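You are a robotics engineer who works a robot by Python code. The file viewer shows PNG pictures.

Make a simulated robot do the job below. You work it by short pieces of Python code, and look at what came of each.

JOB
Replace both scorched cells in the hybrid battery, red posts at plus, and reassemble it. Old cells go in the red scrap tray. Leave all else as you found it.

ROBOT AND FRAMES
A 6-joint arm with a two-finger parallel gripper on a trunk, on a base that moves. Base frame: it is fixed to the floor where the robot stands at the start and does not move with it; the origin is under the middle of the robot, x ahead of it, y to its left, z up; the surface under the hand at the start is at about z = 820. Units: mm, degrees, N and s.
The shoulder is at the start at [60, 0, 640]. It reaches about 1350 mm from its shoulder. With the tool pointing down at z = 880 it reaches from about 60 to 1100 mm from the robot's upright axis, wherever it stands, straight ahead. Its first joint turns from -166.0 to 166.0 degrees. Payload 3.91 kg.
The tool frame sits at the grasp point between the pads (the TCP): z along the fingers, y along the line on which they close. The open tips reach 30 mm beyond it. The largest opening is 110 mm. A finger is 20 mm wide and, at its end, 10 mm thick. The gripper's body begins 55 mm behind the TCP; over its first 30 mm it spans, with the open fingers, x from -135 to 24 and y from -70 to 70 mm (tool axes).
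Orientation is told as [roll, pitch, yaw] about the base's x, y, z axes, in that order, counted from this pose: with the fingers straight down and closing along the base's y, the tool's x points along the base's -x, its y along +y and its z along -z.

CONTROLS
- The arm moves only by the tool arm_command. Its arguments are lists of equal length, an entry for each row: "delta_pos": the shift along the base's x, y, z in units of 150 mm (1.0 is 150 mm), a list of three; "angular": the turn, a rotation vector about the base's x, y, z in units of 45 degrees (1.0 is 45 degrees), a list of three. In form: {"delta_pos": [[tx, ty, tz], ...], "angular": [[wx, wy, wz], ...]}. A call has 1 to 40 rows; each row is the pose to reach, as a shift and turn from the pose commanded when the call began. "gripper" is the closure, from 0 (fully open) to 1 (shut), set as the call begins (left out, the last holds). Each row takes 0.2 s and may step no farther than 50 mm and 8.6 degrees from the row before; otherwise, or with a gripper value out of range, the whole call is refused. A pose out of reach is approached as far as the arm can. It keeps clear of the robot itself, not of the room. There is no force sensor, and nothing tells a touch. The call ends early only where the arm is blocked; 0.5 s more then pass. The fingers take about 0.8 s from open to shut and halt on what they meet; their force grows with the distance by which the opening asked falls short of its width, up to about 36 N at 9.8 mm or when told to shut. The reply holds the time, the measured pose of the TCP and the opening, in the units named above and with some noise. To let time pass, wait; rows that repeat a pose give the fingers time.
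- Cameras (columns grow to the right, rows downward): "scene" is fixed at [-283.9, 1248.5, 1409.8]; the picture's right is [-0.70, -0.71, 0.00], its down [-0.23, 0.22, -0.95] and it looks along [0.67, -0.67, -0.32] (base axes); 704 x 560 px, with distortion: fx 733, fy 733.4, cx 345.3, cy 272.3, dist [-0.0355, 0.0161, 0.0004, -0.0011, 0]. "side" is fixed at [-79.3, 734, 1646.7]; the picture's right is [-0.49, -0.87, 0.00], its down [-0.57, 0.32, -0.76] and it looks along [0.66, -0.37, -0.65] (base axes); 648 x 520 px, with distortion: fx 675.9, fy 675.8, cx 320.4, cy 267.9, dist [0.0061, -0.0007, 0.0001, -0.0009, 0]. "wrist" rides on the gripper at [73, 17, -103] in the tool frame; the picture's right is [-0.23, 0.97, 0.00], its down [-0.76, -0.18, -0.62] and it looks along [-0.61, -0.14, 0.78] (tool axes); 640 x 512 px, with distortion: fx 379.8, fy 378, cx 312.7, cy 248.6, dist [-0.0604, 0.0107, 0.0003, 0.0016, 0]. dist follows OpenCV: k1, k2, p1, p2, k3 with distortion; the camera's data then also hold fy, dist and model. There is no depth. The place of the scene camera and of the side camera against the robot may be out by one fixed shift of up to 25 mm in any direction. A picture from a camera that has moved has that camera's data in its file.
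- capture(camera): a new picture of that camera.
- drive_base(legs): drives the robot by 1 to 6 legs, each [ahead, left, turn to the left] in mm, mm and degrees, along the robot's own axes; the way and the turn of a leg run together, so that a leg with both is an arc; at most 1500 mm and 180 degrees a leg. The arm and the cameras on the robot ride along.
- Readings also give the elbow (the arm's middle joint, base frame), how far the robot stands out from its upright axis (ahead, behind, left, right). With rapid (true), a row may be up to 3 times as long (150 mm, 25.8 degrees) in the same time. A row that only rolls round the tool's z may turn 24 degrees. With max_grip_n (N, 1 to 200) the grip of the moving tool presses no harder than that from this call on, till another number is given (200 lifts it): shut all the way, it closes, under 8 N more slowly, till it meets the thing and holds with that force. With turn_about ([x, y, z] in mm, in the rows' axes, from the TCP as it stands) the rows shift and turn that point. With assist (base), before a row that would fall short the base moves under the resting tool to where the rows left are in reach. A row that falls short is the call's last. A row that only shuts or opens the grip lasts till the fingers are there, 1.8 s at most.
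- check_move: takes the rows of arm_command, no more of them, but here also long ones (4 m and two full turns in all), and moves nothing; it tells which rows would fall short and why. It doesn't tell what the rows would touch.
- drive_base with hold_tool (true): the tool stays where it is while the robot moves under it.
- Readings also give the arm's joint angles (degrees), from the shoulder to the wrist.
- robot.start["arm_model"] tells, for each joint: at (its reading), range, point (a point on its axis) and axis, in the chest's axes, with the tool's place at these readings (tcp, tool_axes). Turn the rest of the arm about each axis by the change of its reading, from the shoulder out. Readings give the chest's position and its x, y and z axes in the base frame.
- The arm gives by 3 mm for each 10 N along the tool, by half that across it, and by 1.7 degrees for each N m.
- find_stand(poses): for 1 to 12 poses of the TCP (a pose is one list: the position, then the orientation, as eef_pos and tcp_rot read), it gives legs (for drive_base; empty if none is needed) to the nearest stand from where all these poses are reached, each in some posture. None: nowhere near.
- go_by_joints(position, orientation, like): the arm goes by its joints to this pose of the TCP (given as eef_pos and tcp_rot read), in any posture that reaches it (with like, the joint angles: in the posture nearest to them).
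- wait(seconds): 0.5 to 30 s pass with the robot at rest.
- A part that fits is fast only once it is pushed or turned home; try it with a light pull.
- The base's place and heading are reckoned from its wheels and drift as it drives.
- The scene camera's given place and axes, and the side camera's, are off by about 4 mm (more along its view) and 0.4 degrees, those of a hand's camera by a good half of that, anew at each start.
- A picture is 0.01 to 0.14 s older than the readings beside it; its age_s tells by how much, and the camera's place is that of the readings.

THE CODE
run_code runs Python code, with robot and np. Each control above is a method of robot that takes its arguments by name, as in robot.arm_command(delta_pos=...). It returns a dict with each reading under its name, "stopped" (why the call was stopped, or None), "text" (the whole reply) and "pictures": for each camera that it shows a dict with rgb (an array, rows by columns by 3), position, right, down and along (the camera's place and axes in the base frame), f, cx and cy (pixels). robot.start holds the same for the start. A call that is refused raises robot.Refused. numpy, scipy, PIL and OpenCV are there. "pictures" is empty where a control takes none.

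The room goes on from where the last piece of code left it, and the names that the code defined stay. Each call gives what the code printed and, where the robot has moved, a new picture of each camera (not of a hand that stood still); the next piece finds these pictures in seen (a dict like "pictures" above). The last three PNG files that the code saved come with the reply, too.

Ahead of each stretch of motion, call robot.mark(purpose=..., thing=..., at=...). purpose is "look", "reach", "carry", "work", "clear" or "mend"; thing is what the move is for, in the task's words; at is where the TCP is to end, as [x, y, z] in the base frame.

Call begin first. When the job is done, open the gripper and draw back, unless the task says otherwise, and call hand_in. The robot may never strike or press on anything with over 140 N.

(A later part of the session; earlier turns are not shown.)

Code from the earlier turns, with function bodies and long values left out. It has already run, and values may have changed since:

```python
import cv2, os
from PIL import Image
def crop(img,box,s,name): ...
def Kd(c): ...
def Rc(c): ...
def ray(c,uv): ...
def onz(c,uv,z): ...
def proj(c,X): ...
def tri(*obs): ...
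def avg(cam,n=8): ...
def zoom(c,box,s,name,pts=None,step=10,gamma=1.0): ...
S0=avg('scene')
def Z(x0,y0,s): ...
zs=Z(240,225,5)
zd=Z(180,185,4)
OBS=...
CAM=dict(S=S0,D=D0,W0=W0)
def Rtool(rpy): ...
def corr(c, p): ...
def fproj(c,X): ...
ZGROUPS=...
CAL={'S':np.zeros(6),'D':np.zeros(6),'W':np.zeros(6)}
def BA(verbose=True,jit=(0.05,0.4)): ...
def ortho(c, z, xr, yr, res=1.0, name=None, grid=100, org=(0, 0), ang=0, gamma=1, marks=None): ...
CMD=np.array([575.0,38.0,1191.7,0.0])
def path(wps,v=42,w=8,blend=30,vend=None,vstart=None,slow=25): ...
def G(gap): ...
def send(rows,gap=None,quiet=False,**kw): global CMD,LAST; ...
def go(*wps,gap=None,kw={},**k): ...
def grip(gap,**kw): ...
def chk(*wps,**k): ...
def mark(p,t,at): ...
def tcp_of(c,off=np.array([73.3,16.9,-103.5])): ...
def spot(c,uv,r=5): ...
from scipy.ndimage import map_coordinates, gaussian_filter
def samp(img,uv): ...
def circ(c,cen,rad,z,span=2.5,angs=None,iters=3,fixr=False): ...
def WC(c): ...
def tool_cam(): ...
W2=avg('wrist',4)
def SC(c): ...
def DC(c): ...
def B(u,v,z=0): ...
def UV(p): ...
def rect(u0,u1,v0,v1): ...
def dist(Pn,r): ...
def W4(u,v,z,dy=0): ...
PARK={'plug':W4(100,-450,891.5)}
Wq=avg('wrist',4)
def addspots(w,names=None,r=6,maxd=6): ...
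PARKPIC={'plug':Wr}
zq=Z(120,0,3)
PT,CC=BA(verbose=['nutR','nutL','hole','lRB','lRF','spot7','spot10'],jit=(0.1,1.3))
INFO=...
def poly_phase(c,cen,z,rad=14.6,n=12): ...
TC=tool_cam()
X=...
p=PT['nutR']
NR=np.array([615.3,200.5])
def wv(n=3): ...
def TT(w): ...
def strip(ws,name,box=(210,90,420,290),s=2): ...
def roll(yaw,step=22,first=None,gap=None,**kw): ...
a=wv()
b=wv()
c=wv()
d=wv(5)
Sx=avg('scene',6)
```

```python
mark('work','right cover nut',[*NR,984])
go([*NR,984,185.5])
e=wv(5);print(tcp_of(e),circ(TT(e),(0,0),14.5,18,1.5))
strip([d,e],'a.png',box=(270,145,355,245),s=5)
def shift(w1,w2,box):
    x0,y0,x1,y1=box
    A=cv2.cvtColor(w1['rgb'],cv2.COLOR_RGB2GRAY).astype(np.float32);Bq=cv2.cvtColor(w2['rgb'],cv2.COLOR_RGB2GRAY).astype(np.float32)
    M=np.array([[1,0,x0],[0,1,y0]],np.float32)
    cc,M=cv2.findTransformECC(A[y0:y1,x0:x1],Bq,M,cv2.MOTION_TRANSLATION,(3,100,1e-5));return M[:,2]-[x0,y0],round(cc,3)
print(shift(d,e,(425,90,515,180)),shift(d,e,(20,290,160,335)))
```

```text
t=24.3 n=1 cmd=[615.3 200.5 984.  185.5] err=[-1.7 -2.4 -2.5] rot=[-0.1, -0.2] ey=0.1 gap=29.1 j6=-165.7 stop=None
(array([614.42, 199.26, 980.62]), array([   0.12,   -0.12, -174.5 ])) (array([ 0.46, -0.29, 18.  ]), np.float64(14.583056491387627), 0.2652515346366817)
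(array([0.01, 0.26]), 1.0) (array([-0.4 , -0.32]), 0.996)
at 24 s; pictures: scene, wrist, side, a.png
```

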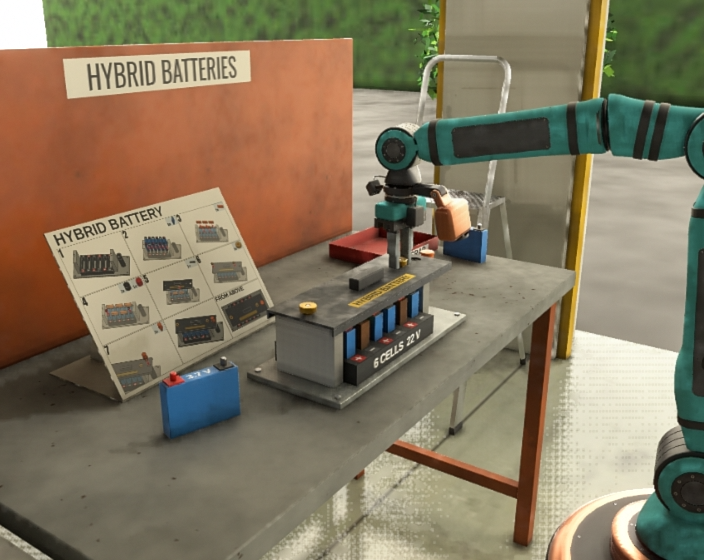

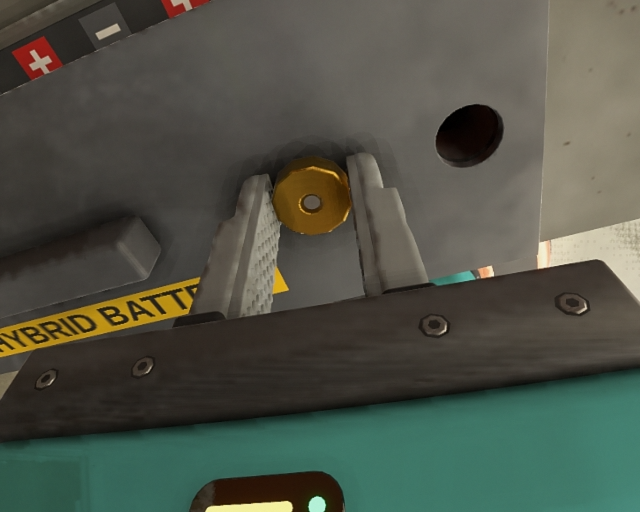

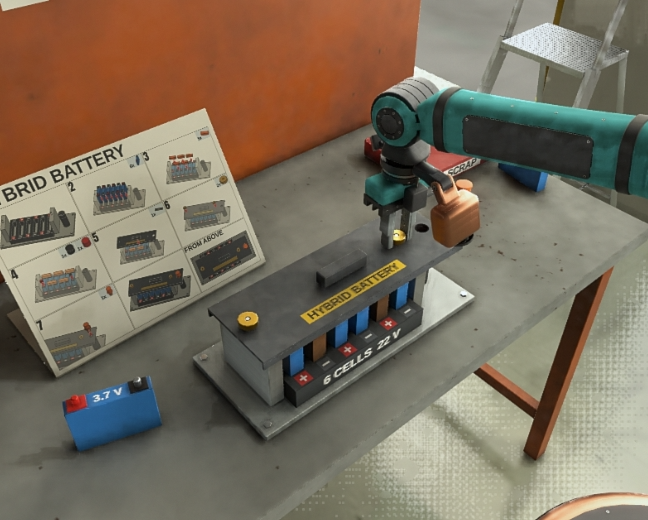

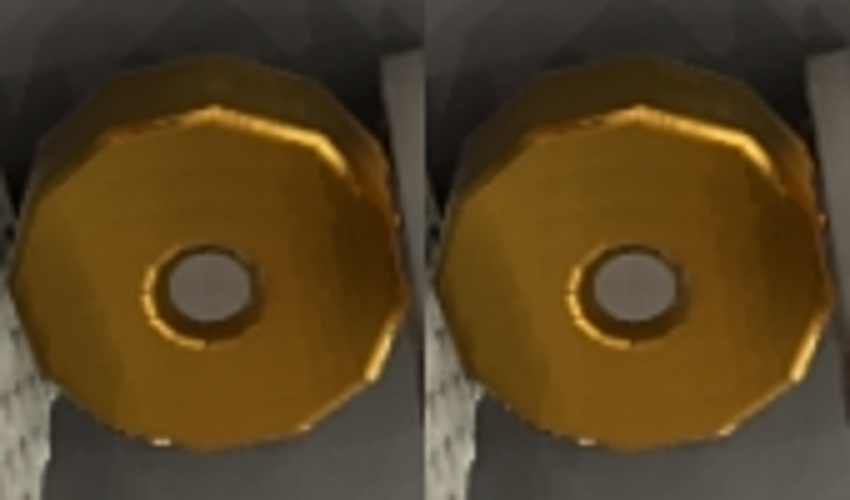

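```python
def screw(yaw,z,step=23,first=None,gap=None,zfirst=False,**kw):
    y0=CMD[3];ys=[];sg=np.sign(yaw-y0)
    for f in (first or []): y0+=sg*f;ys.append(y0)
    n=int(np.ceil(abs(yaw-y0)/step));ys+=list(np.linspace(y0,yaw,n+1)[1:]);ys=np.array(ys)
    zs=CMD[2]+(z-CMD[2])*(ys-CMD[3])/(yaw-CMD[3])
    if not zfirst:
        try: return send([[*CMD[:2],zz,y] for zz,y in zip(zs,ys)],gap,**kw)
        except robot.Refused as ex: print('refused',ex)
    assert first and first[0]<=8.5
    return send([[*CMD[:2],z,y] for y in ys],gap,**kw)
mark('work','right cover nut',[*NR,981])
send([[*NR,980.3,185.5]],40)
roll(-144.5,step=23,first=[12])
f0=wv();print(circ(TT(f0),(0,0),14.5,18,1.5))
grip(0)
screw(185.5,984.8,first=[8])
f=wv(5);print(tcp_of(f),circ(TT(f),(0,0),14.5,18,1.5))
strip([e,f0,f],'a.png',box=(270,145,355,245),s=5)
```

```text
t=25.1 n=1 cmd=[615.3 200.5 980.3 185.5] err=[-1.5 -0.6  0.9] rot=[-0.1, -0.3] ey=0.1 gap=39.7 j6=-165.7 stop=None
t=28.8 n=15 cmd=[ 615.3  200.5  980.3 -144.5] err=[-1.5 -0.5  1.1] rot=[-0.1, 0.0] ey=0.0 gap=39.7 j6=164.4 stop=None
(array([ 0.22,  0.62, 18.  ]), np.float64(14.620234067683649), 0.17428857628632244)
t=29.4 n=1 cmd=[ 615.3  200.5  980.3 -144.5] err=[-1.2 -1.   0.5] rot=[0.0, -0.1] ey=-0.1 gap=28.6 j6=164.4 stop=None
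t=33.0 n=15 cmd=[615.3 200.5 984.8 185.5] err=[-0.8 -2.2 -2.2] rot=[-0.2, 0.0] ey=-0.2 gap=28.6 j6=-165.6 stop=None
(array([614.44, 199.05, 982.03]), array([   0.07,    0.04, -174.7 ])) (array([ 0.27, -0.28, 18.  ]), np.float64(14.561143727358754), 0.2453204918715679)
at 33 s; pictures: scene, wrist, side, a.png
```

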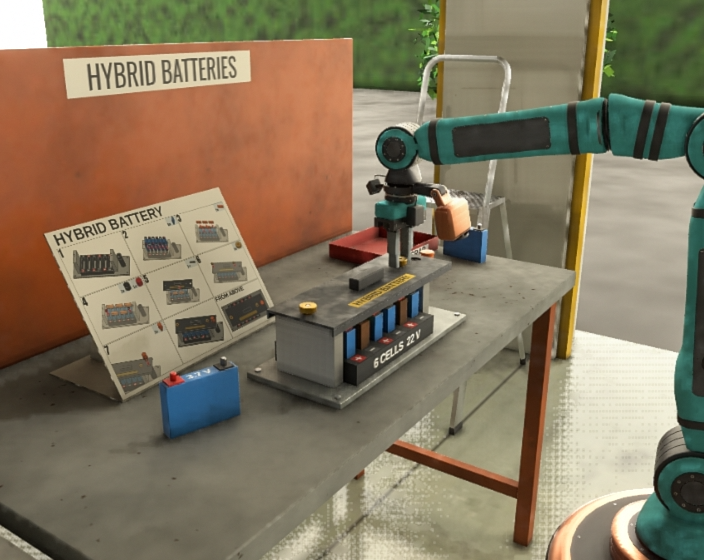

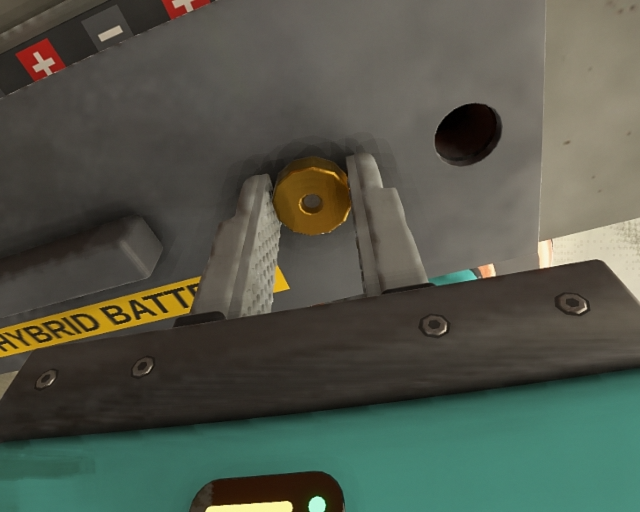

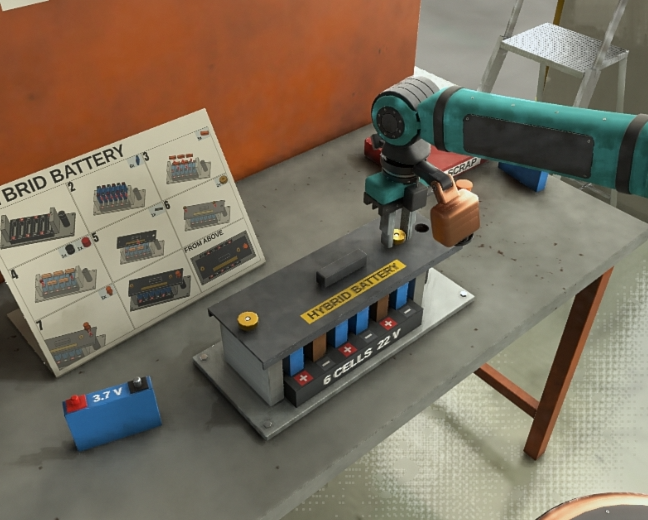

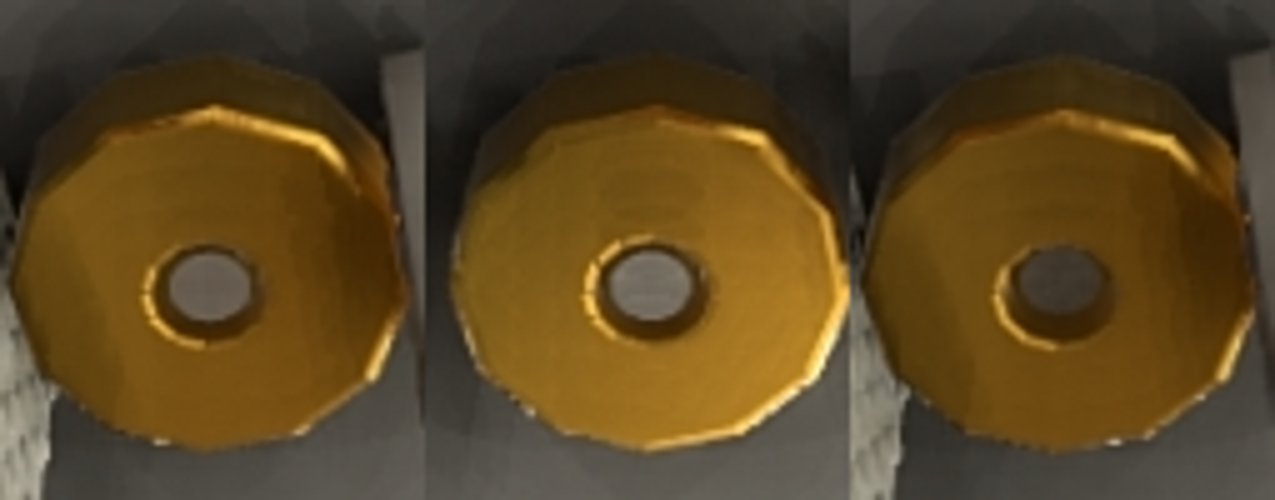

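```python
zg=980.3;pics=[f]
for i in range(3):
    zg+=1.25
    send([[*NR,zg,185.5]],40)
    roll(-144.5,step=23,first=[12])
    grip(0)
    r=screw(185.5,zg+4.7,first=[8])
    g=wv(4);pics.append(g);ez=(r['eef_pos'][2]+tcp_of(g)[0][2])/2-CMD[2];print('stroke',i+3,'ez',ez,tcp_of(g)[0],shift(pics[-2],g,(425,90,515,180)))
    if ez>-0.9: break
strip(pics,'a.png',box=(270,145,355,245),s=4)
```

```text
t=33.9 n=1 cmd=[615.3  200.5  981.55 185.5 ] err=[-1.8   0.   -0.45] rot=[0.0, -0.1] ey=0.0 gap=39.7 j6=-165.6 stop=None
t=37.5 n=15 cmd=[ 615.3   200.5   981.55 -144.5 ] err=[-1.7  -0.4   0.95] rot=[-0.1, 0.0] ey=0.0 gap=39.7 j6=164.4 stop=None
t=38.3 n=1 cmd=[ 615.3   200.5   981.55 -144.5 ] err=[-1.3  -0.9   1.15] rot=[-0.1, 0.0] ey=0.1 gap=28.7 j6=164.3 stop=None
t=41.8 n=15 cmd=[615.3  200.5  986.25 185.5 ] err=[-1.4  -1.1  -3.45] rot=[-0.1, 0.1] ey=-0.1 gap=28.7 j6=-165.6 stop=None
stroke 3 ez -2.47779524386101 [614.13 198.53 984.74] (array([-0.84, -2.01]), 0.999)
t=42.6 n=1 cmd=[615.3 200.5 982.8 185.5] err=[-1.1 -0.2  0.8] rot=[-0.1, 0.1] ey=0.0 gap=39.6 j6=-165.7 stop=None
t=46.2 n=15 cmd=[ 615.3  200.5  982.8 -144.5] err=[-0.4 -1.1 -0.5] rot=[-0.1, -0.1] ey=0.0 gap=39.6 j6=164.4 stop=None
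t=46.8 n=1 cmd=[ 615.3  200.5  982.8 -144.5] err=[ 0.1 -1.5 -0.2] rot=[-0.1, -0.1] ey=0.0 gap=28.9 j6=164.4 stop=None
t=50.4 n=15 cmd=[615.3 200.5 987.5 185.5] err=[-0.3 -0.6 -2.6] rot=[-0.1, 0.1] ey=-0.1 gap=28.7 j6=-165.6 stop=None
stroke 4 ez -2.6951011644338223 [615.53 198.61 984.71] (array([-0.88,  0.01]), 0.999)
t=51.3 n=1 cmd=[615.3  200.5  984.05 185.5 ] err=[-2.6  -1.5   0.25] rot=[0.0, 0.0] ey=0.0 gap=39.8 j6=-165.7 stop=None
t=54.9 n=15 cmd=[ 615.3   200.5   984.05 -144.5 ] err=[-2.1  -1.5   0.25] rot=[-0.1, 0.1] ey=-0.1 gap=39.8 j6=164.3 stop=None
t=55.5 n=1 cmd=[ 615.3   200.5   984.05 -144.5 ] err=[-1.4  -0.9   1.35] rot=[-0.1, 0.0] ey=0.0 gap=28.9 j6=164.3 stop=None
t=59.2 n=15 cmd=[615.3  200.5  988.75 185.5 ] err=[-1.9  -0.7   0.95] rot=[-0.2, 0.0] ey=0.2 gap=28.9 j6=-165.8 stop=None
stroke 5 ez 0.7282843780835719 [613.5  199.27 989.26] (array([-2.88, -7.27]), 0.997)
at 59 s; pictures: scene, wrist, side, a.png
```

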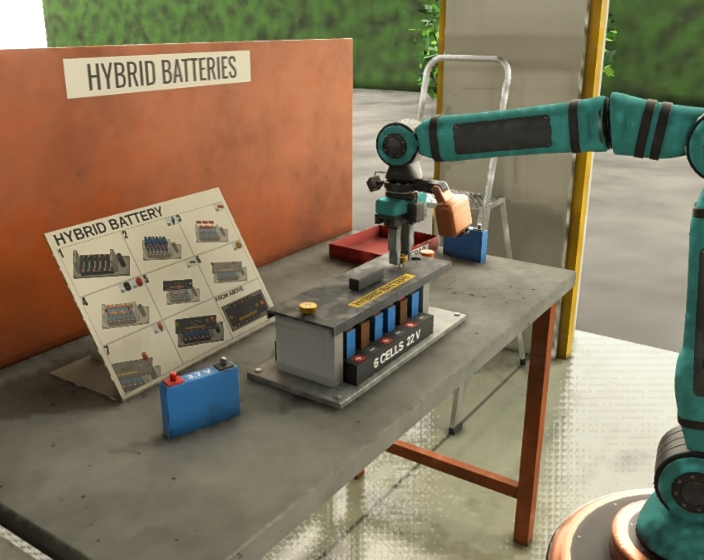

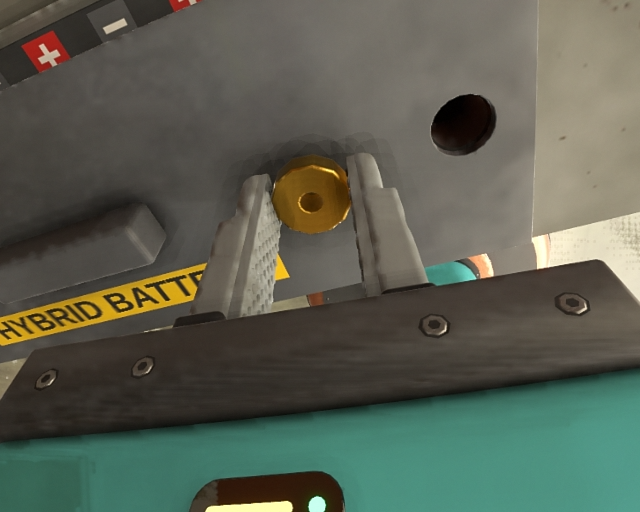

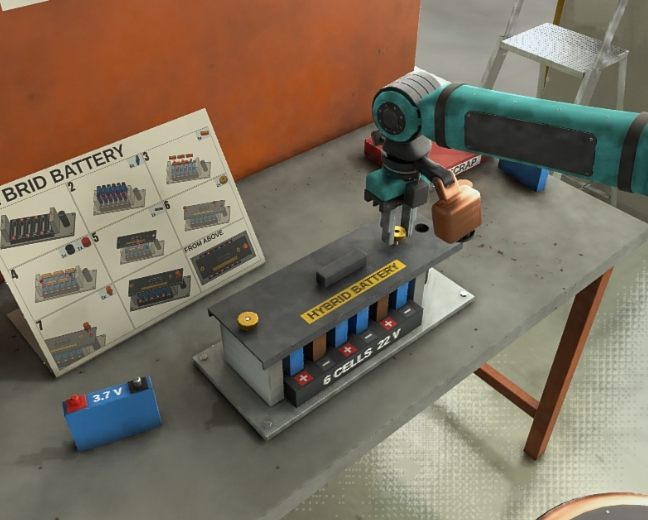

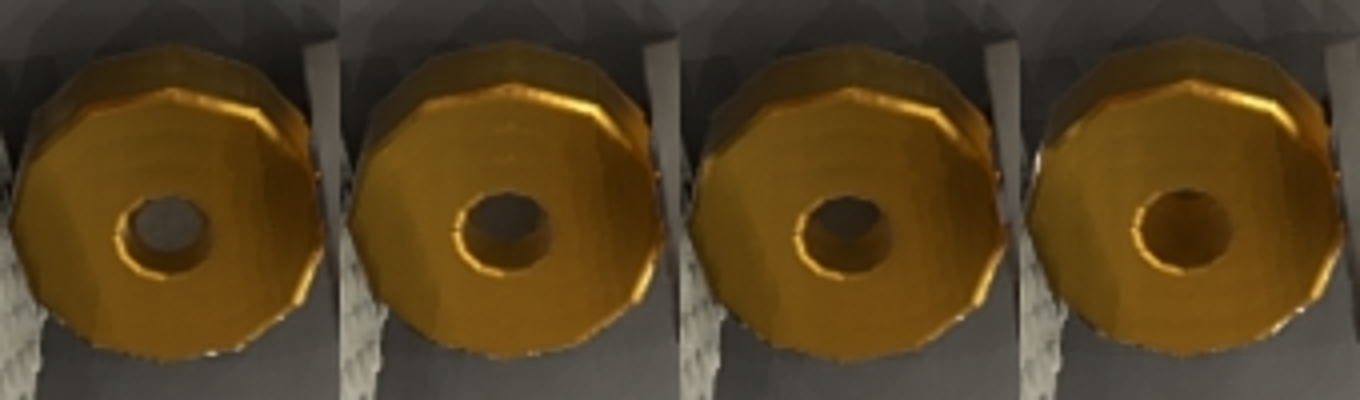

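```python
PARK['nutR']=W4(130,-350,850.7)
print(circ(TT(g),(0,0),14.5,18.7,1.5))
mark('carry','right cover nut',PARK['nutR'])
try:
    go([*NR,1020,185.5],W4(100,-305,1020,50),W4(130,-350,950,0),PARK['nutR'],w=20,blend=[12,40,30],vstart=8,vend=7,slow=8)
except robot.Refused as ex:
    print('refused',ex)
    go([*NR,1020,185.5],W4(100,-305,1020,50),W4(130,-350,950,0),PARK['nutR'],w=8.4,blend=[12,40,30],vstart=8,vend=7,slow=8)
h=wv();print(tcp_of(h),circ(TT(h),(0,0),14.5,18.7,1.5))
```

```text
(array([ 0.63, -0.47, 18.7 ]), np.float64(14.674281959082615), 0.18838164576578187)
refused row 3 steps farther than a row can; nothing moved
t=65.5 n=27 cmd=[778.07  27.13 850.7   10.5 ] err=[-2.27 -2.33  1.  ] rot=[-0.1, 0.1] ey=0.4 gap=28.9 j6=-8.8 stop=None
(array([775.81,  25.23, 852.23]), array([ 0.04, -0.03, 10.89])) (array([ 0.73, -0.6 , 18.7 ]), np.float64(14.537519901092963), 0.26089882950727095)
at 66 s; pictures: scene, wrist, side
```

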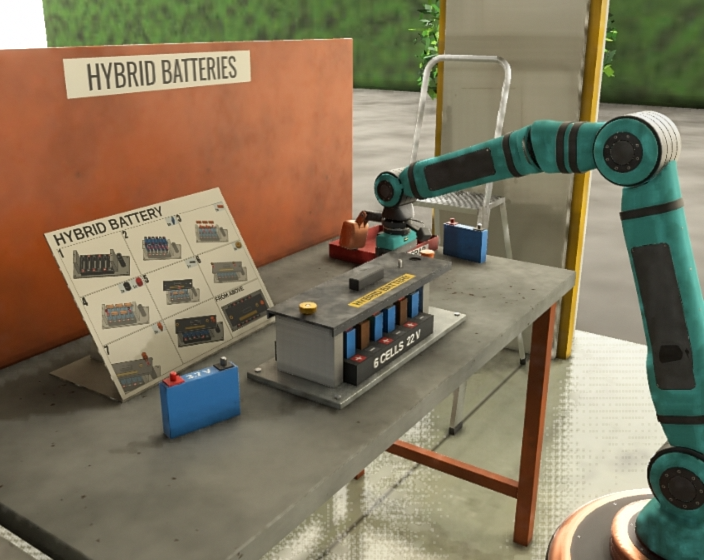

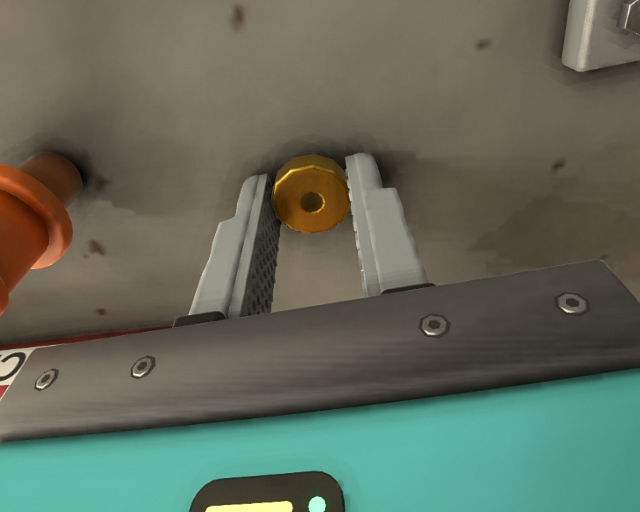

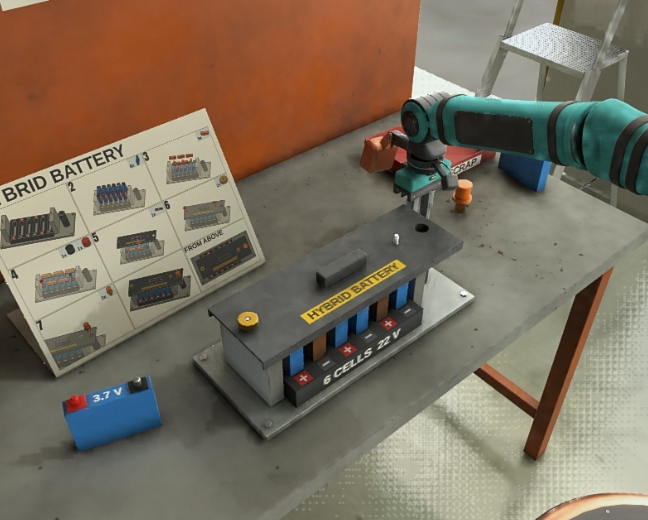

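```python
mark('clear','right cover nut',W4(130,-350,950))
grip(42)
PARKPIC['nutR']=wv();print(circ(TT(PARKPIC['nutR']),(0,0),14.5,18.7,1.5))
NL=PT['nutL'][:2]+[.6,1.3]
mark('reach','left cover nut',[*NL,979])
go(W4(130,-350,1030),[*NL,1040,-100],[*NL,1008,-115],blend=[70,25],w=8.4)
W5=wv(4);CAM['W5']=W5;print(tcp_of(W5))
zoom(W5,(120,0,520,300),3,'a.png',fproj(WC(W5),[PT['nutL']]))
X,rad,e_=circ(WC(W5),PT['nutL'],14.6,962.35,2.5);print(X,rad,e_,poly_phase(WC(W5),X,X[2],rad))
print(circ(TT(W5),(0,0),14.5,1009-962.35,2.5))
```

```text
t=66.3 n=1 cmd=[778.07  27.13 850.7   10.5 ] err=[-2.47 -0.93  1.1 ] rot=[0.0, 0.0] ey=-0.1 gap=42.6 j6=-8.2 stop=None
(array([ 0.5 , -0.77, 18.7 ]), np.float64(14.595828038025177), 0.2512524824972351)
t=71.3 n=20 cmd=[ 560.58  495.95 1008.   -115.  ] err=[-2.68 -1.75  0.2 ] rot=[0.0, -0.3] ey=0.3 gap=42.6 j6=159.8 stop=None
(array([ 558.82,  494.77, 1008.54]), array([   0.15,   -0.45, -114.89]))
[560.13 493.97 962.35] 14.441026445645859 0.20252833347560362 (np.float64(11.845755449354577), np.float64(0.26663521250253247))
(array([-0.08,  1.37, 46.65]), np.float64(14.406824433380802), 0.24718691274657445)
at 71 s; pictures: scene, wrist, side, a.png
```

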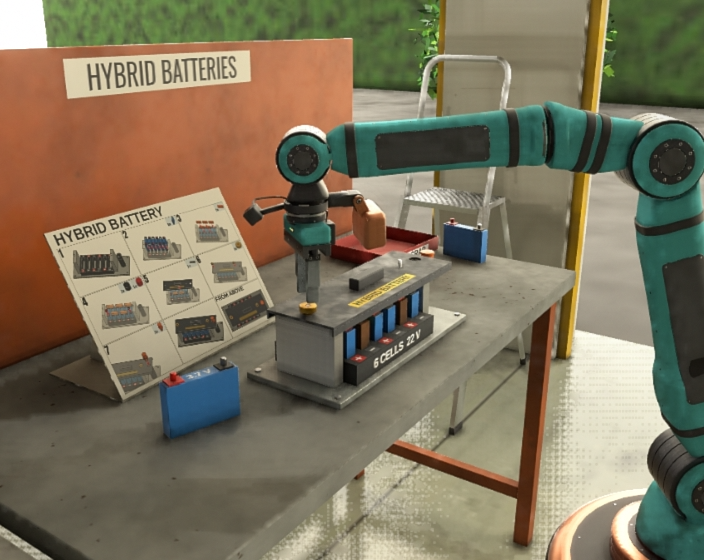

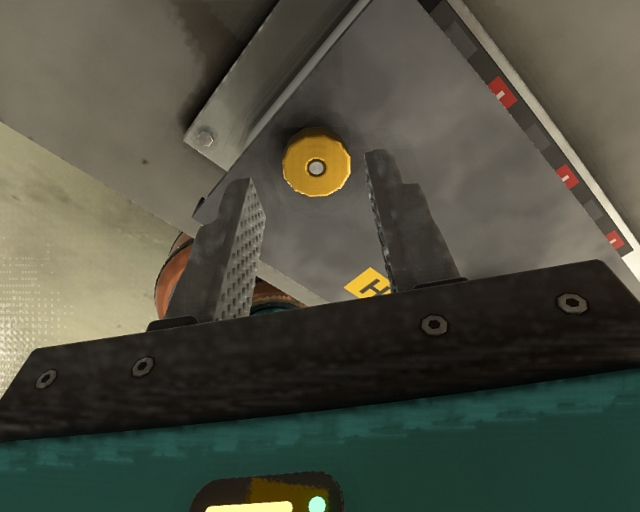

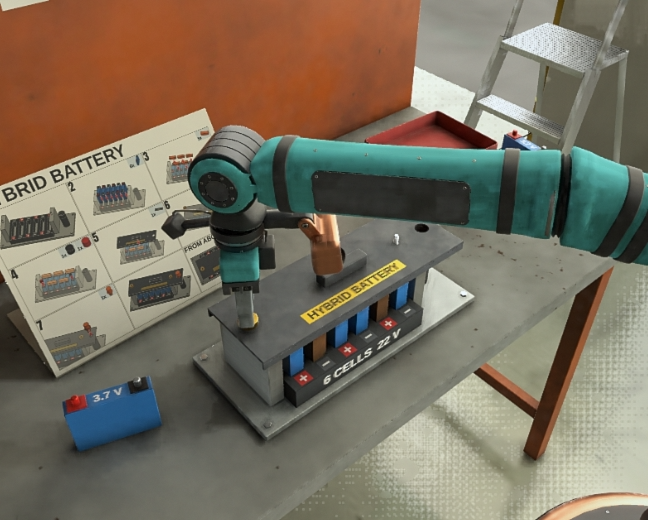

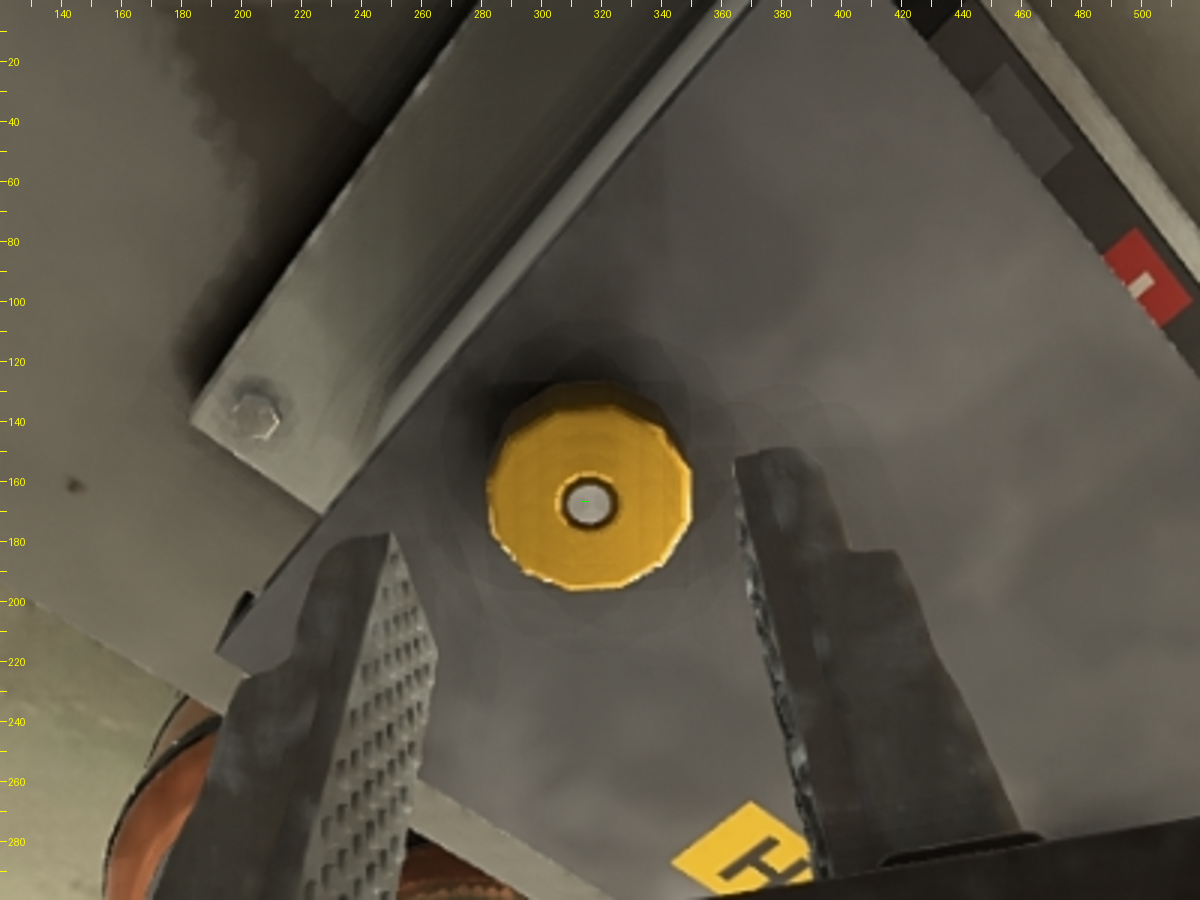

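```python
OBS['nutL']['W5']=zq(590.5,504);OBS['bFL']['W5']=zq(255,416);OBS['lLB']['W5']=zq(751,801);OBS['lLF']['W5']=zq(671,863)
NL=np.array([561.6,494.9])
mark('reach','left cover nut',[*NL,979.5])
go([*NL,979.5,-124])
a=wv();print(circ(TT(a),(0,0),14.5,18,1.5))
mark('work','left cover nut',[*NL,984])
zg=979.5;pics=[a]
for i in range(4):
    if i:
        zg+=1.15
        send([[*NL,zg,206]],40,quiet=True)
        roll(-124,step=23,first=[12],quiet=True)
    grip(0,quiet=True)
    r=screw(206,zg+(1.2 if i<3 else 4.7),first=[5,10,15] if i==0 else [8])
    g=wv(4);pics.append(g);ez=(r['eef_pos'][2]+tcp_of(g)[0][2])/2-CMD[2];print('stroke',i+1,'ez',ez,tcp_of(g)[0],circ(TT(g),(0,0),14.5,18,1.5)[0])
strip(pics,'a.png',box=(270,145,355,245),s=3)
```

```text
t=72.2 n=2 cmd=[ 561.6  494.9  979.5 -124. ] err=[-2.6 -1.4  1.6] rot=[0.1, -0.2] ey=0.3 gap=42.6 j6=168.5 stop=None
(array([ 0.37, -0.74, 18.  ]), np.float64(14.176547477375179), 0.15037495256862865)
t=76.7 n=17 cmd=[561.6 494.9 980.7 206. ] err=[-2.2 -0.9  0.5] rot=[0.0, -0.1] ey=0.1 gap=29.1 j6=-161.3 stop=None
stroke 1 ez 0.4504341749309333 [558.16 493.64 981.1 ] [ 0.6  -0.57 18.  ]
t=85.1 n=15 cmd=[561.6  494.9  981.85 206.  ] err=[-1.8  -0.1   0.85] rot=[-0.1, 0.0] ey=0.1 gap=28.7 j6=-161.4 stop=None
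stroke 2 ez 0.3234610888781617 [560.36 493.34 981.65] [-0.63 -0.6  18.  ]
t=93.7 n=15 cmd=[561.6 494.9 983.  206. ] err=[-1.2 -0.5  1.1] rot=[-0.1, 0.0] ey=-0.1 gap=28.6 j6=-161.2 stop=None
stroke 3 ez 0.46105229471640996 [560.43 495.53 982.82] [-0.29 -0.48 18.  ]
t=102.2 n=15 cmd=[561.6  494.9  987.65 206.  ] err=[-0.4  -1.   -3.75] rot=[-0.1, 0.1] ey=0.1 gap=28.8 j6=-161.3 stop=None
stroke 4 ez -3.4807143135732304 [560.95 493.26 984.44] [-0.76 -0.53 18.  ]
at 102 s; pictures: scene, wrist, side, a.png
```

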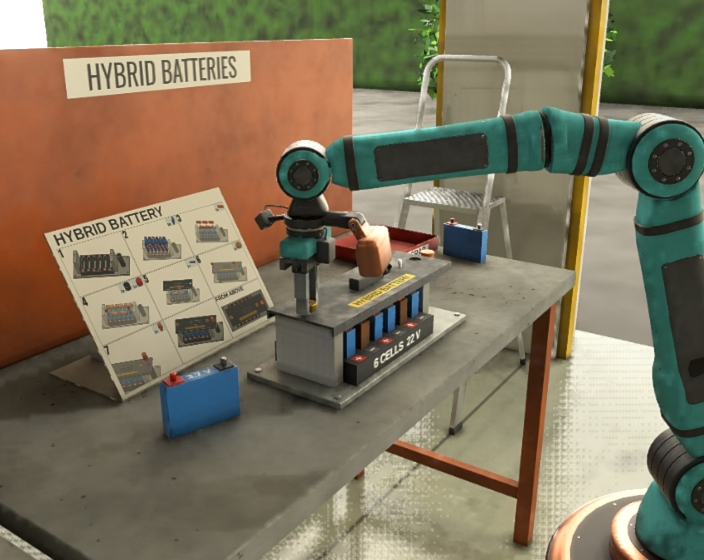

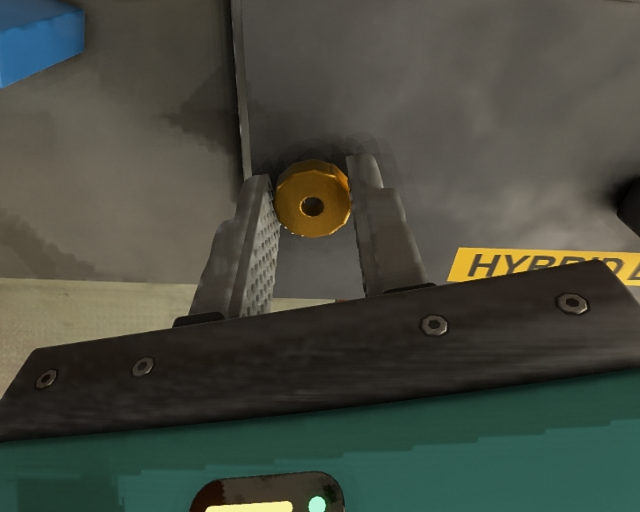

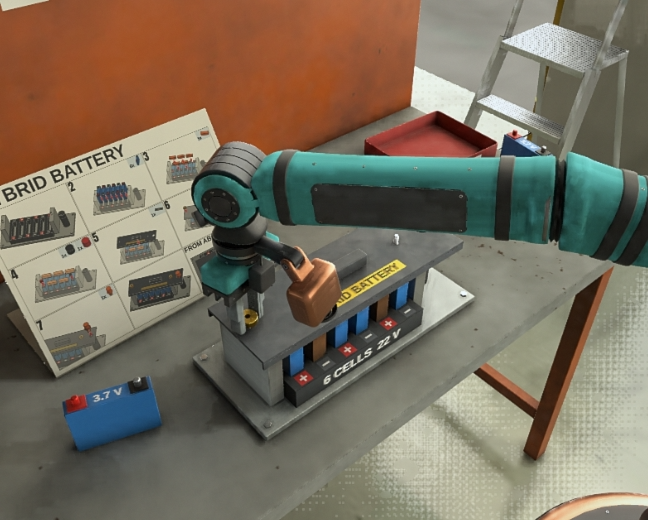

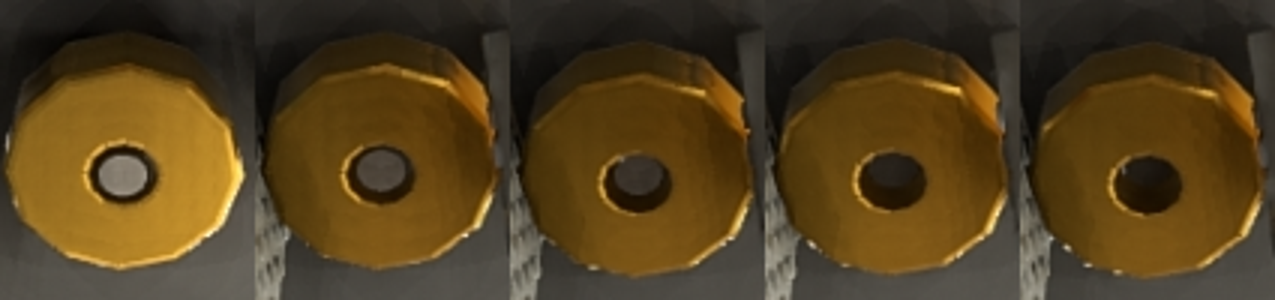

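```python
zg+=1.15
send([[*NL,zg,206]],40,quiet=True)
roll(-124,step=23,first=[12],quiet=True)
grip(0,quiet=True)
r=screw(36,zg+4.7,first=[8])
g=wv(4);ez=(r['eef_pos'][2]+tcp_of(g)[0][2])/2-CMD[2];print('ez',ez,tcp_of(g)[0],circ(TT(g),(0,0),14.5,18,1.5)[0])
strip([pics[-1],g],'a.png',box=(270,145,355,245),s=4)
```

```text
t=109.5 n=8 cmd=[561.6 494.9 988.8  36. ] err=[-2.9  0.5 -0.1] rot=[0.0, 0.0] ey=0.0 gap=29.0 j6=8.8 stop=None
ez 0.1297750201766803 [560.22 496.04 989.16] [ 0.06 -0.5  18.  ]
at 110 s; pictures: scene, wrist, side, a.png
```

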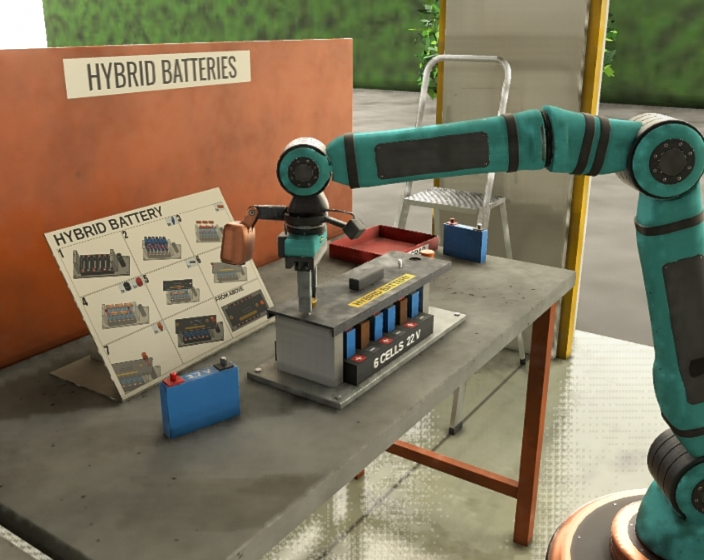

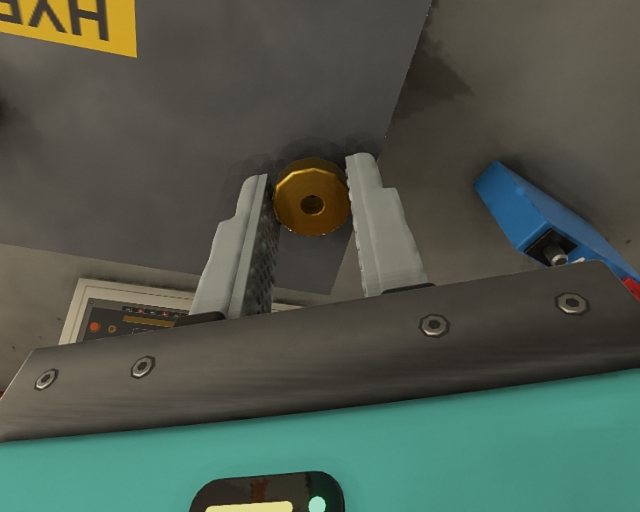

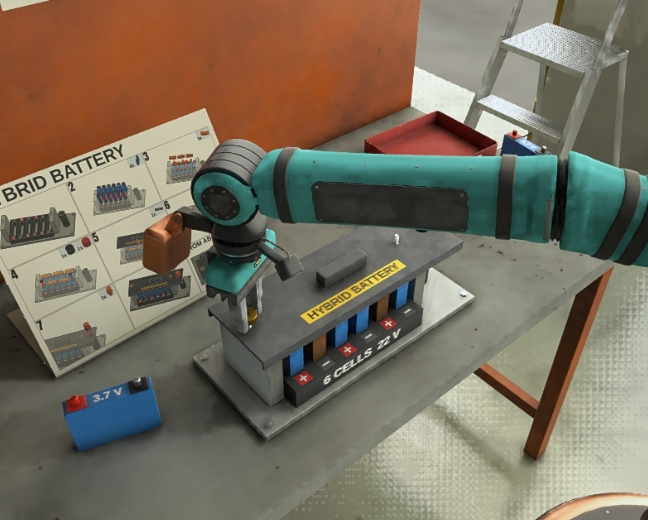

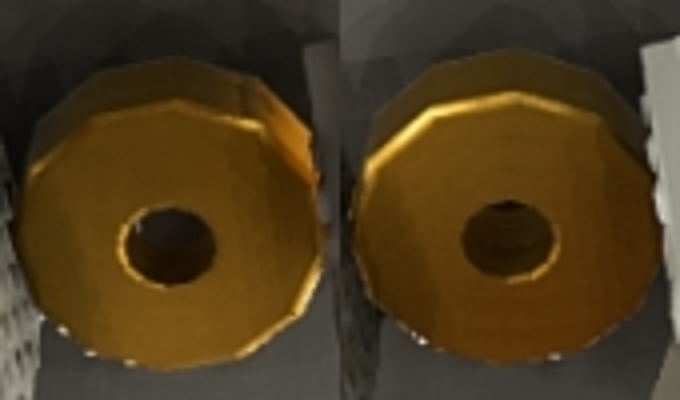

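```python
PARK['nutL']=W4(55,-350,850.5)
mark('carry','left cover nut',PARK['nutL'])
go([*NL,1030,36],W4(55,-350,1030,0),PARK['nutL'],w=8.4,blend=[22,75],vstart=8,vend=7,slow=8)
h=wv();print(tcp_of(h),circ(TT(h),(0,0),14.5,18.2,1.5))
mark('clear','left cover nut',W4(55,-350,950))
grip(46)
PARKPIC['nutL']=wv();print(circ(TT(PARKPIC['nutL']),(0,0),14.5,18.2,1.5))
OBS['hLB']=dict(S=zs(547,268),D=zd(546,349));OBS['hLF']=dict(S=zs(593,277),D=zd(579,375));OBS['hRF']=dict(S=zs(718,217),D=zd(748,279));OBS['hRB']=dict(D=zd(720,257),W1=(603.5,100.5))
ZGROUPS.append(['hLB','hLF','hRF','hRB'])
PT,CC=BA(verbose=['nutR','nutL','hole'],jit=(0.1,.7))
ORG=(PT['nutR'][:2]+PT['nutL'][:2])/2;d=PT['nutL']-PT['nutR'];YB=float(np.degrees(np.arctan2(d[1],d[0]))-90);print(ORG,YB)
for k in ['hLB','hLF','hRF','hRB','cFL','cBR','hole','spot7']: print(k,UV(PT[k]))
```

```text
t=114.6 n=21 cmd=[704.33  13.45 850.5   10.5 ] err=[-0.93 -2.95  2.1 ] rot=[0.1, 0.1] ey=-0.1 gap=29.0 j6=-9.5 stop=None
(array([704.78,  11.85, 850.89]), array([ 0.28,  0.1 , 10.39])) (array([-0.44, -0.61, 18.2 ]), np.float64(14.273942319598088), 0.31578284365113607)
t=115.2 n=1 cmd=[704.33  13.45 850.5   10.5 ] err=[-1.13  0.25  0.6 ] rot=[0.1, 0.2] ey=-0.2 gap=46.0 j6=-9.4 stop=None
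(array([-0.05, -1.04, 18.2 ]), np.float64(14.58797189074951), 0.1580942330393711)
cost 22.885806254037888 CAL {'S': array([  0.36,  -0.06,  -0.05,   3.66,   2.83, -11.39]), 'D': array([  0.12,  -0.14,  -0.  ,  -3.4 ,   4.55, -11.9 ]), 'W': array([ 0.19, -0.07, -0.06,  0.13, -0.71,  2.07])} sdW [0.12 0.11 0.13 0.66 0.78 1.09]
nutR [614.8  198.84 962.27] [0.55 0.58 1.15] {'S': [0.3, 0.1], 'D': [0.3, 0.2], 'W0': [0.2, 0.2], 'W1': [-0.0, 0.1], 'W4': [-0.1, -0.1], 'W2': [0.0, 0.0]}
nutL [560.38 494.24 962.34] [0.85 0.84 1.21] {'S': [0.1, -0.1], 'D': [0.1, 0.0], 'W5': [-0.0, -0.1]}
hole [626.37 137.97 947.5 ] [0.59 0.65 1.19] {'W2': [0.0, -0.2], 'W4': [0.2, 0.2], 'D': [-0.1, 0.1]}
[587.59 346.54] 10.436961235364805
hLB [  8.9   14.98 968.78]
hLF [-10.83  14.84 968.88]
hRF [ -9.87 -72.92 968.6 ]
hRB [  9.38 -73.78 968.89]
cFL [-70.87 175.75 947.46]
cBR [  69.93 -239.16  947.54]
hole [   0.35 -212.15  947.5 ]
spot7 [  65.32 -360.4   818.27]
at 115 s; pictures: scene, wrist, side
```

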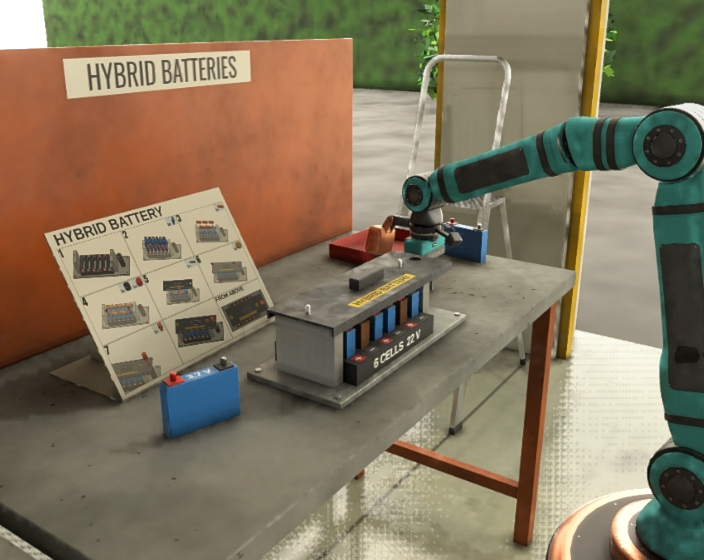

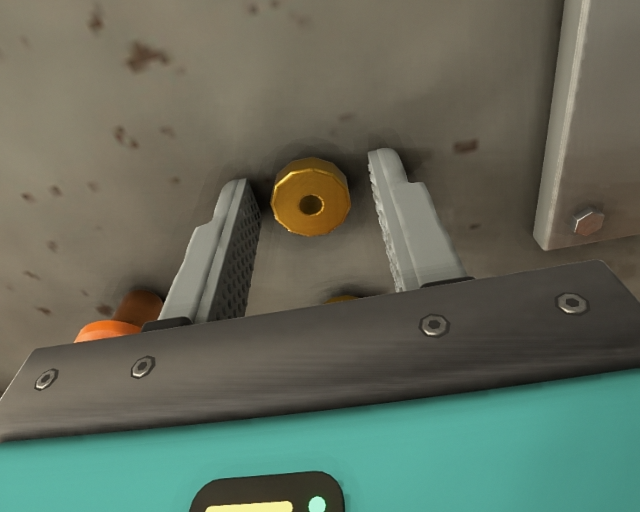

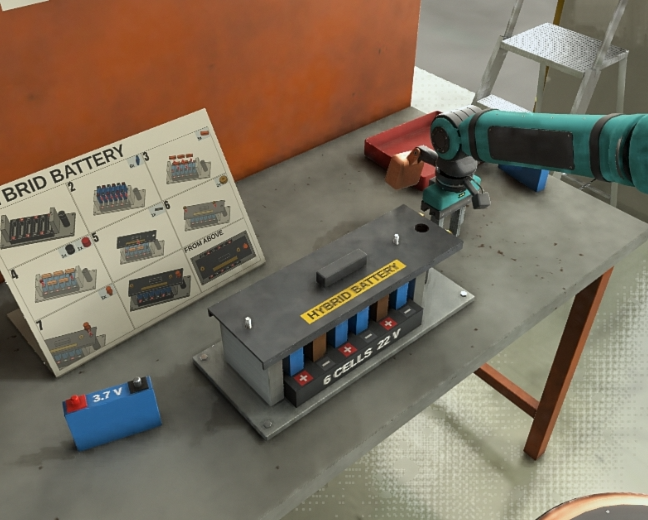

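```python
OFF=np.array([1.4,0.9,-0.8,0])      # commanded minus true
def C4(u,v,z,dy=0): return W4(u,v,z,dy)+OFF
HANDLE=C4(0,-31,981,-90)
mark('reach','cover',HANDLE)
go(W4(55,-350,1030),C4(0,-31,1045,-85),C4(0,-31,1012,-90),blend=[70,25],w=8.4)
W6=wv(4);CAM['W6']=W6;t=tcp_of(W6);print(t,UV(t[0]))
ortho(WC(W6),968.8,(-60,60),(-110,40),.15,'a.png',grid=10,org=ORG,ang=YB,gamma=.7)
```

```text
t=119.7 n=16 cmd=[ 594.61  316.96 1011.2   -79.56] err=[-3.21 -1.36 -0.5 ] rot=[-0.1, -0.2] ey=-0.0 gap=46.0 j6=110.5 stop=None
(array([ 591.04,  316.73, 1010.53]), array([  0.12,  -0.2 , -79.56])) [  -2.01  -29.95 1010.53]
at 120 s; pictures: scene, wrist, side, a.png
```

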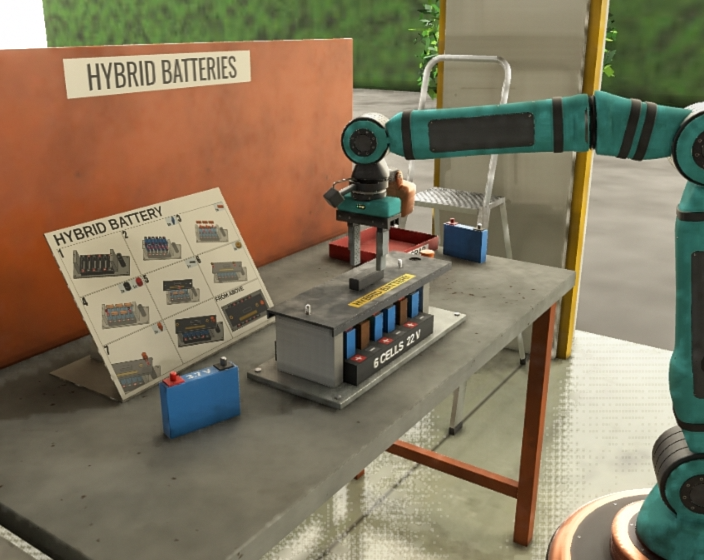

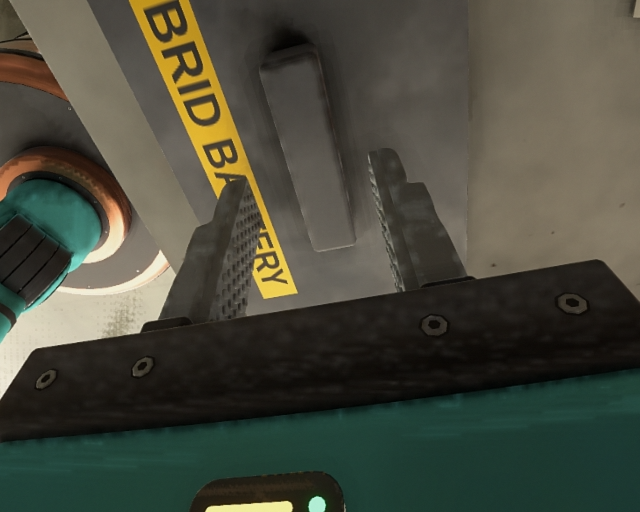

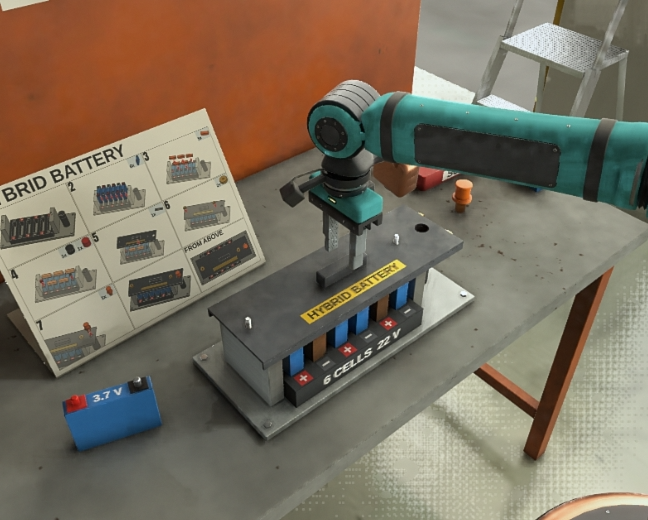

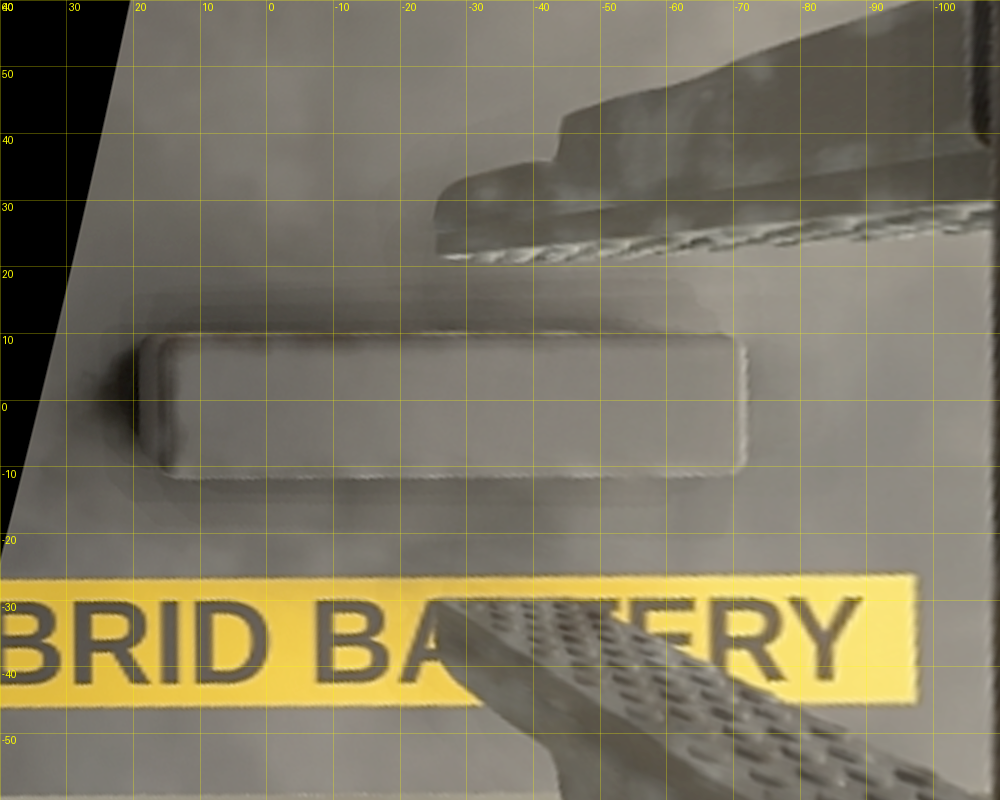

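```python
HANDLE=C4(1.4,-31,981.5,-90)
go(HANDLE)
Wc0=wv();grip(0);Wc1=wv();print(tcp_of(Wc0),tcp_of(Wc1),shift(Wc0,Wc1,(90,0,230,150)))
Sc1=avg('scene',6);Dc1=avg('side',6)
mark('carry','cover',HANDLE+[0,0,50,0])
go(HANDLE+[0,0,50,0],vstart=7,slow=16)
Wc2=wv();print(shift(Wc1,Wc2,(90,0,230,150)))
Sx=avg('scene',6);zoom(Sx,(240,205,490,415),5,'a.png')
```

```text
t=120.6 n=2 cmd=[595.98 317.21 980.7  -79.56] err=[-1.78 -1.11  0.9 ] rot=[-0.1, -0.2] ey=-0.0 gap=46.0 j6=110.5 stop=None
t=121.4 n=1 cmd=[595.98 317.21 980.7  -79.56] err=[-3.48 -0.11 -0.1 ] rot=[-0.1, -0.2] ey=-0.0 gap=21.9 j6=110.5 stop=None
(array([593.16, 315.29, 980.76]), array([  0.17,  -0.24, -79.63])) (array([594.92, 316.59, 981.72]), array([  0.19,  -0.29, -79.54])) (array([1.44, 0.32]), 0.99)
t=123.0 n=5 cmd=[ 595.98  317.21 1030.7   -79.56] err=[-1.88 -0.51  0.3 ] rot=[-0.2, -0.2] ey=-0.0 gap=21.8 j6=110.4 stop=None
(array([ 0.  , -0.18]), 0.973)
at 123 s; pictures: scene, wrist, side, a.png
```

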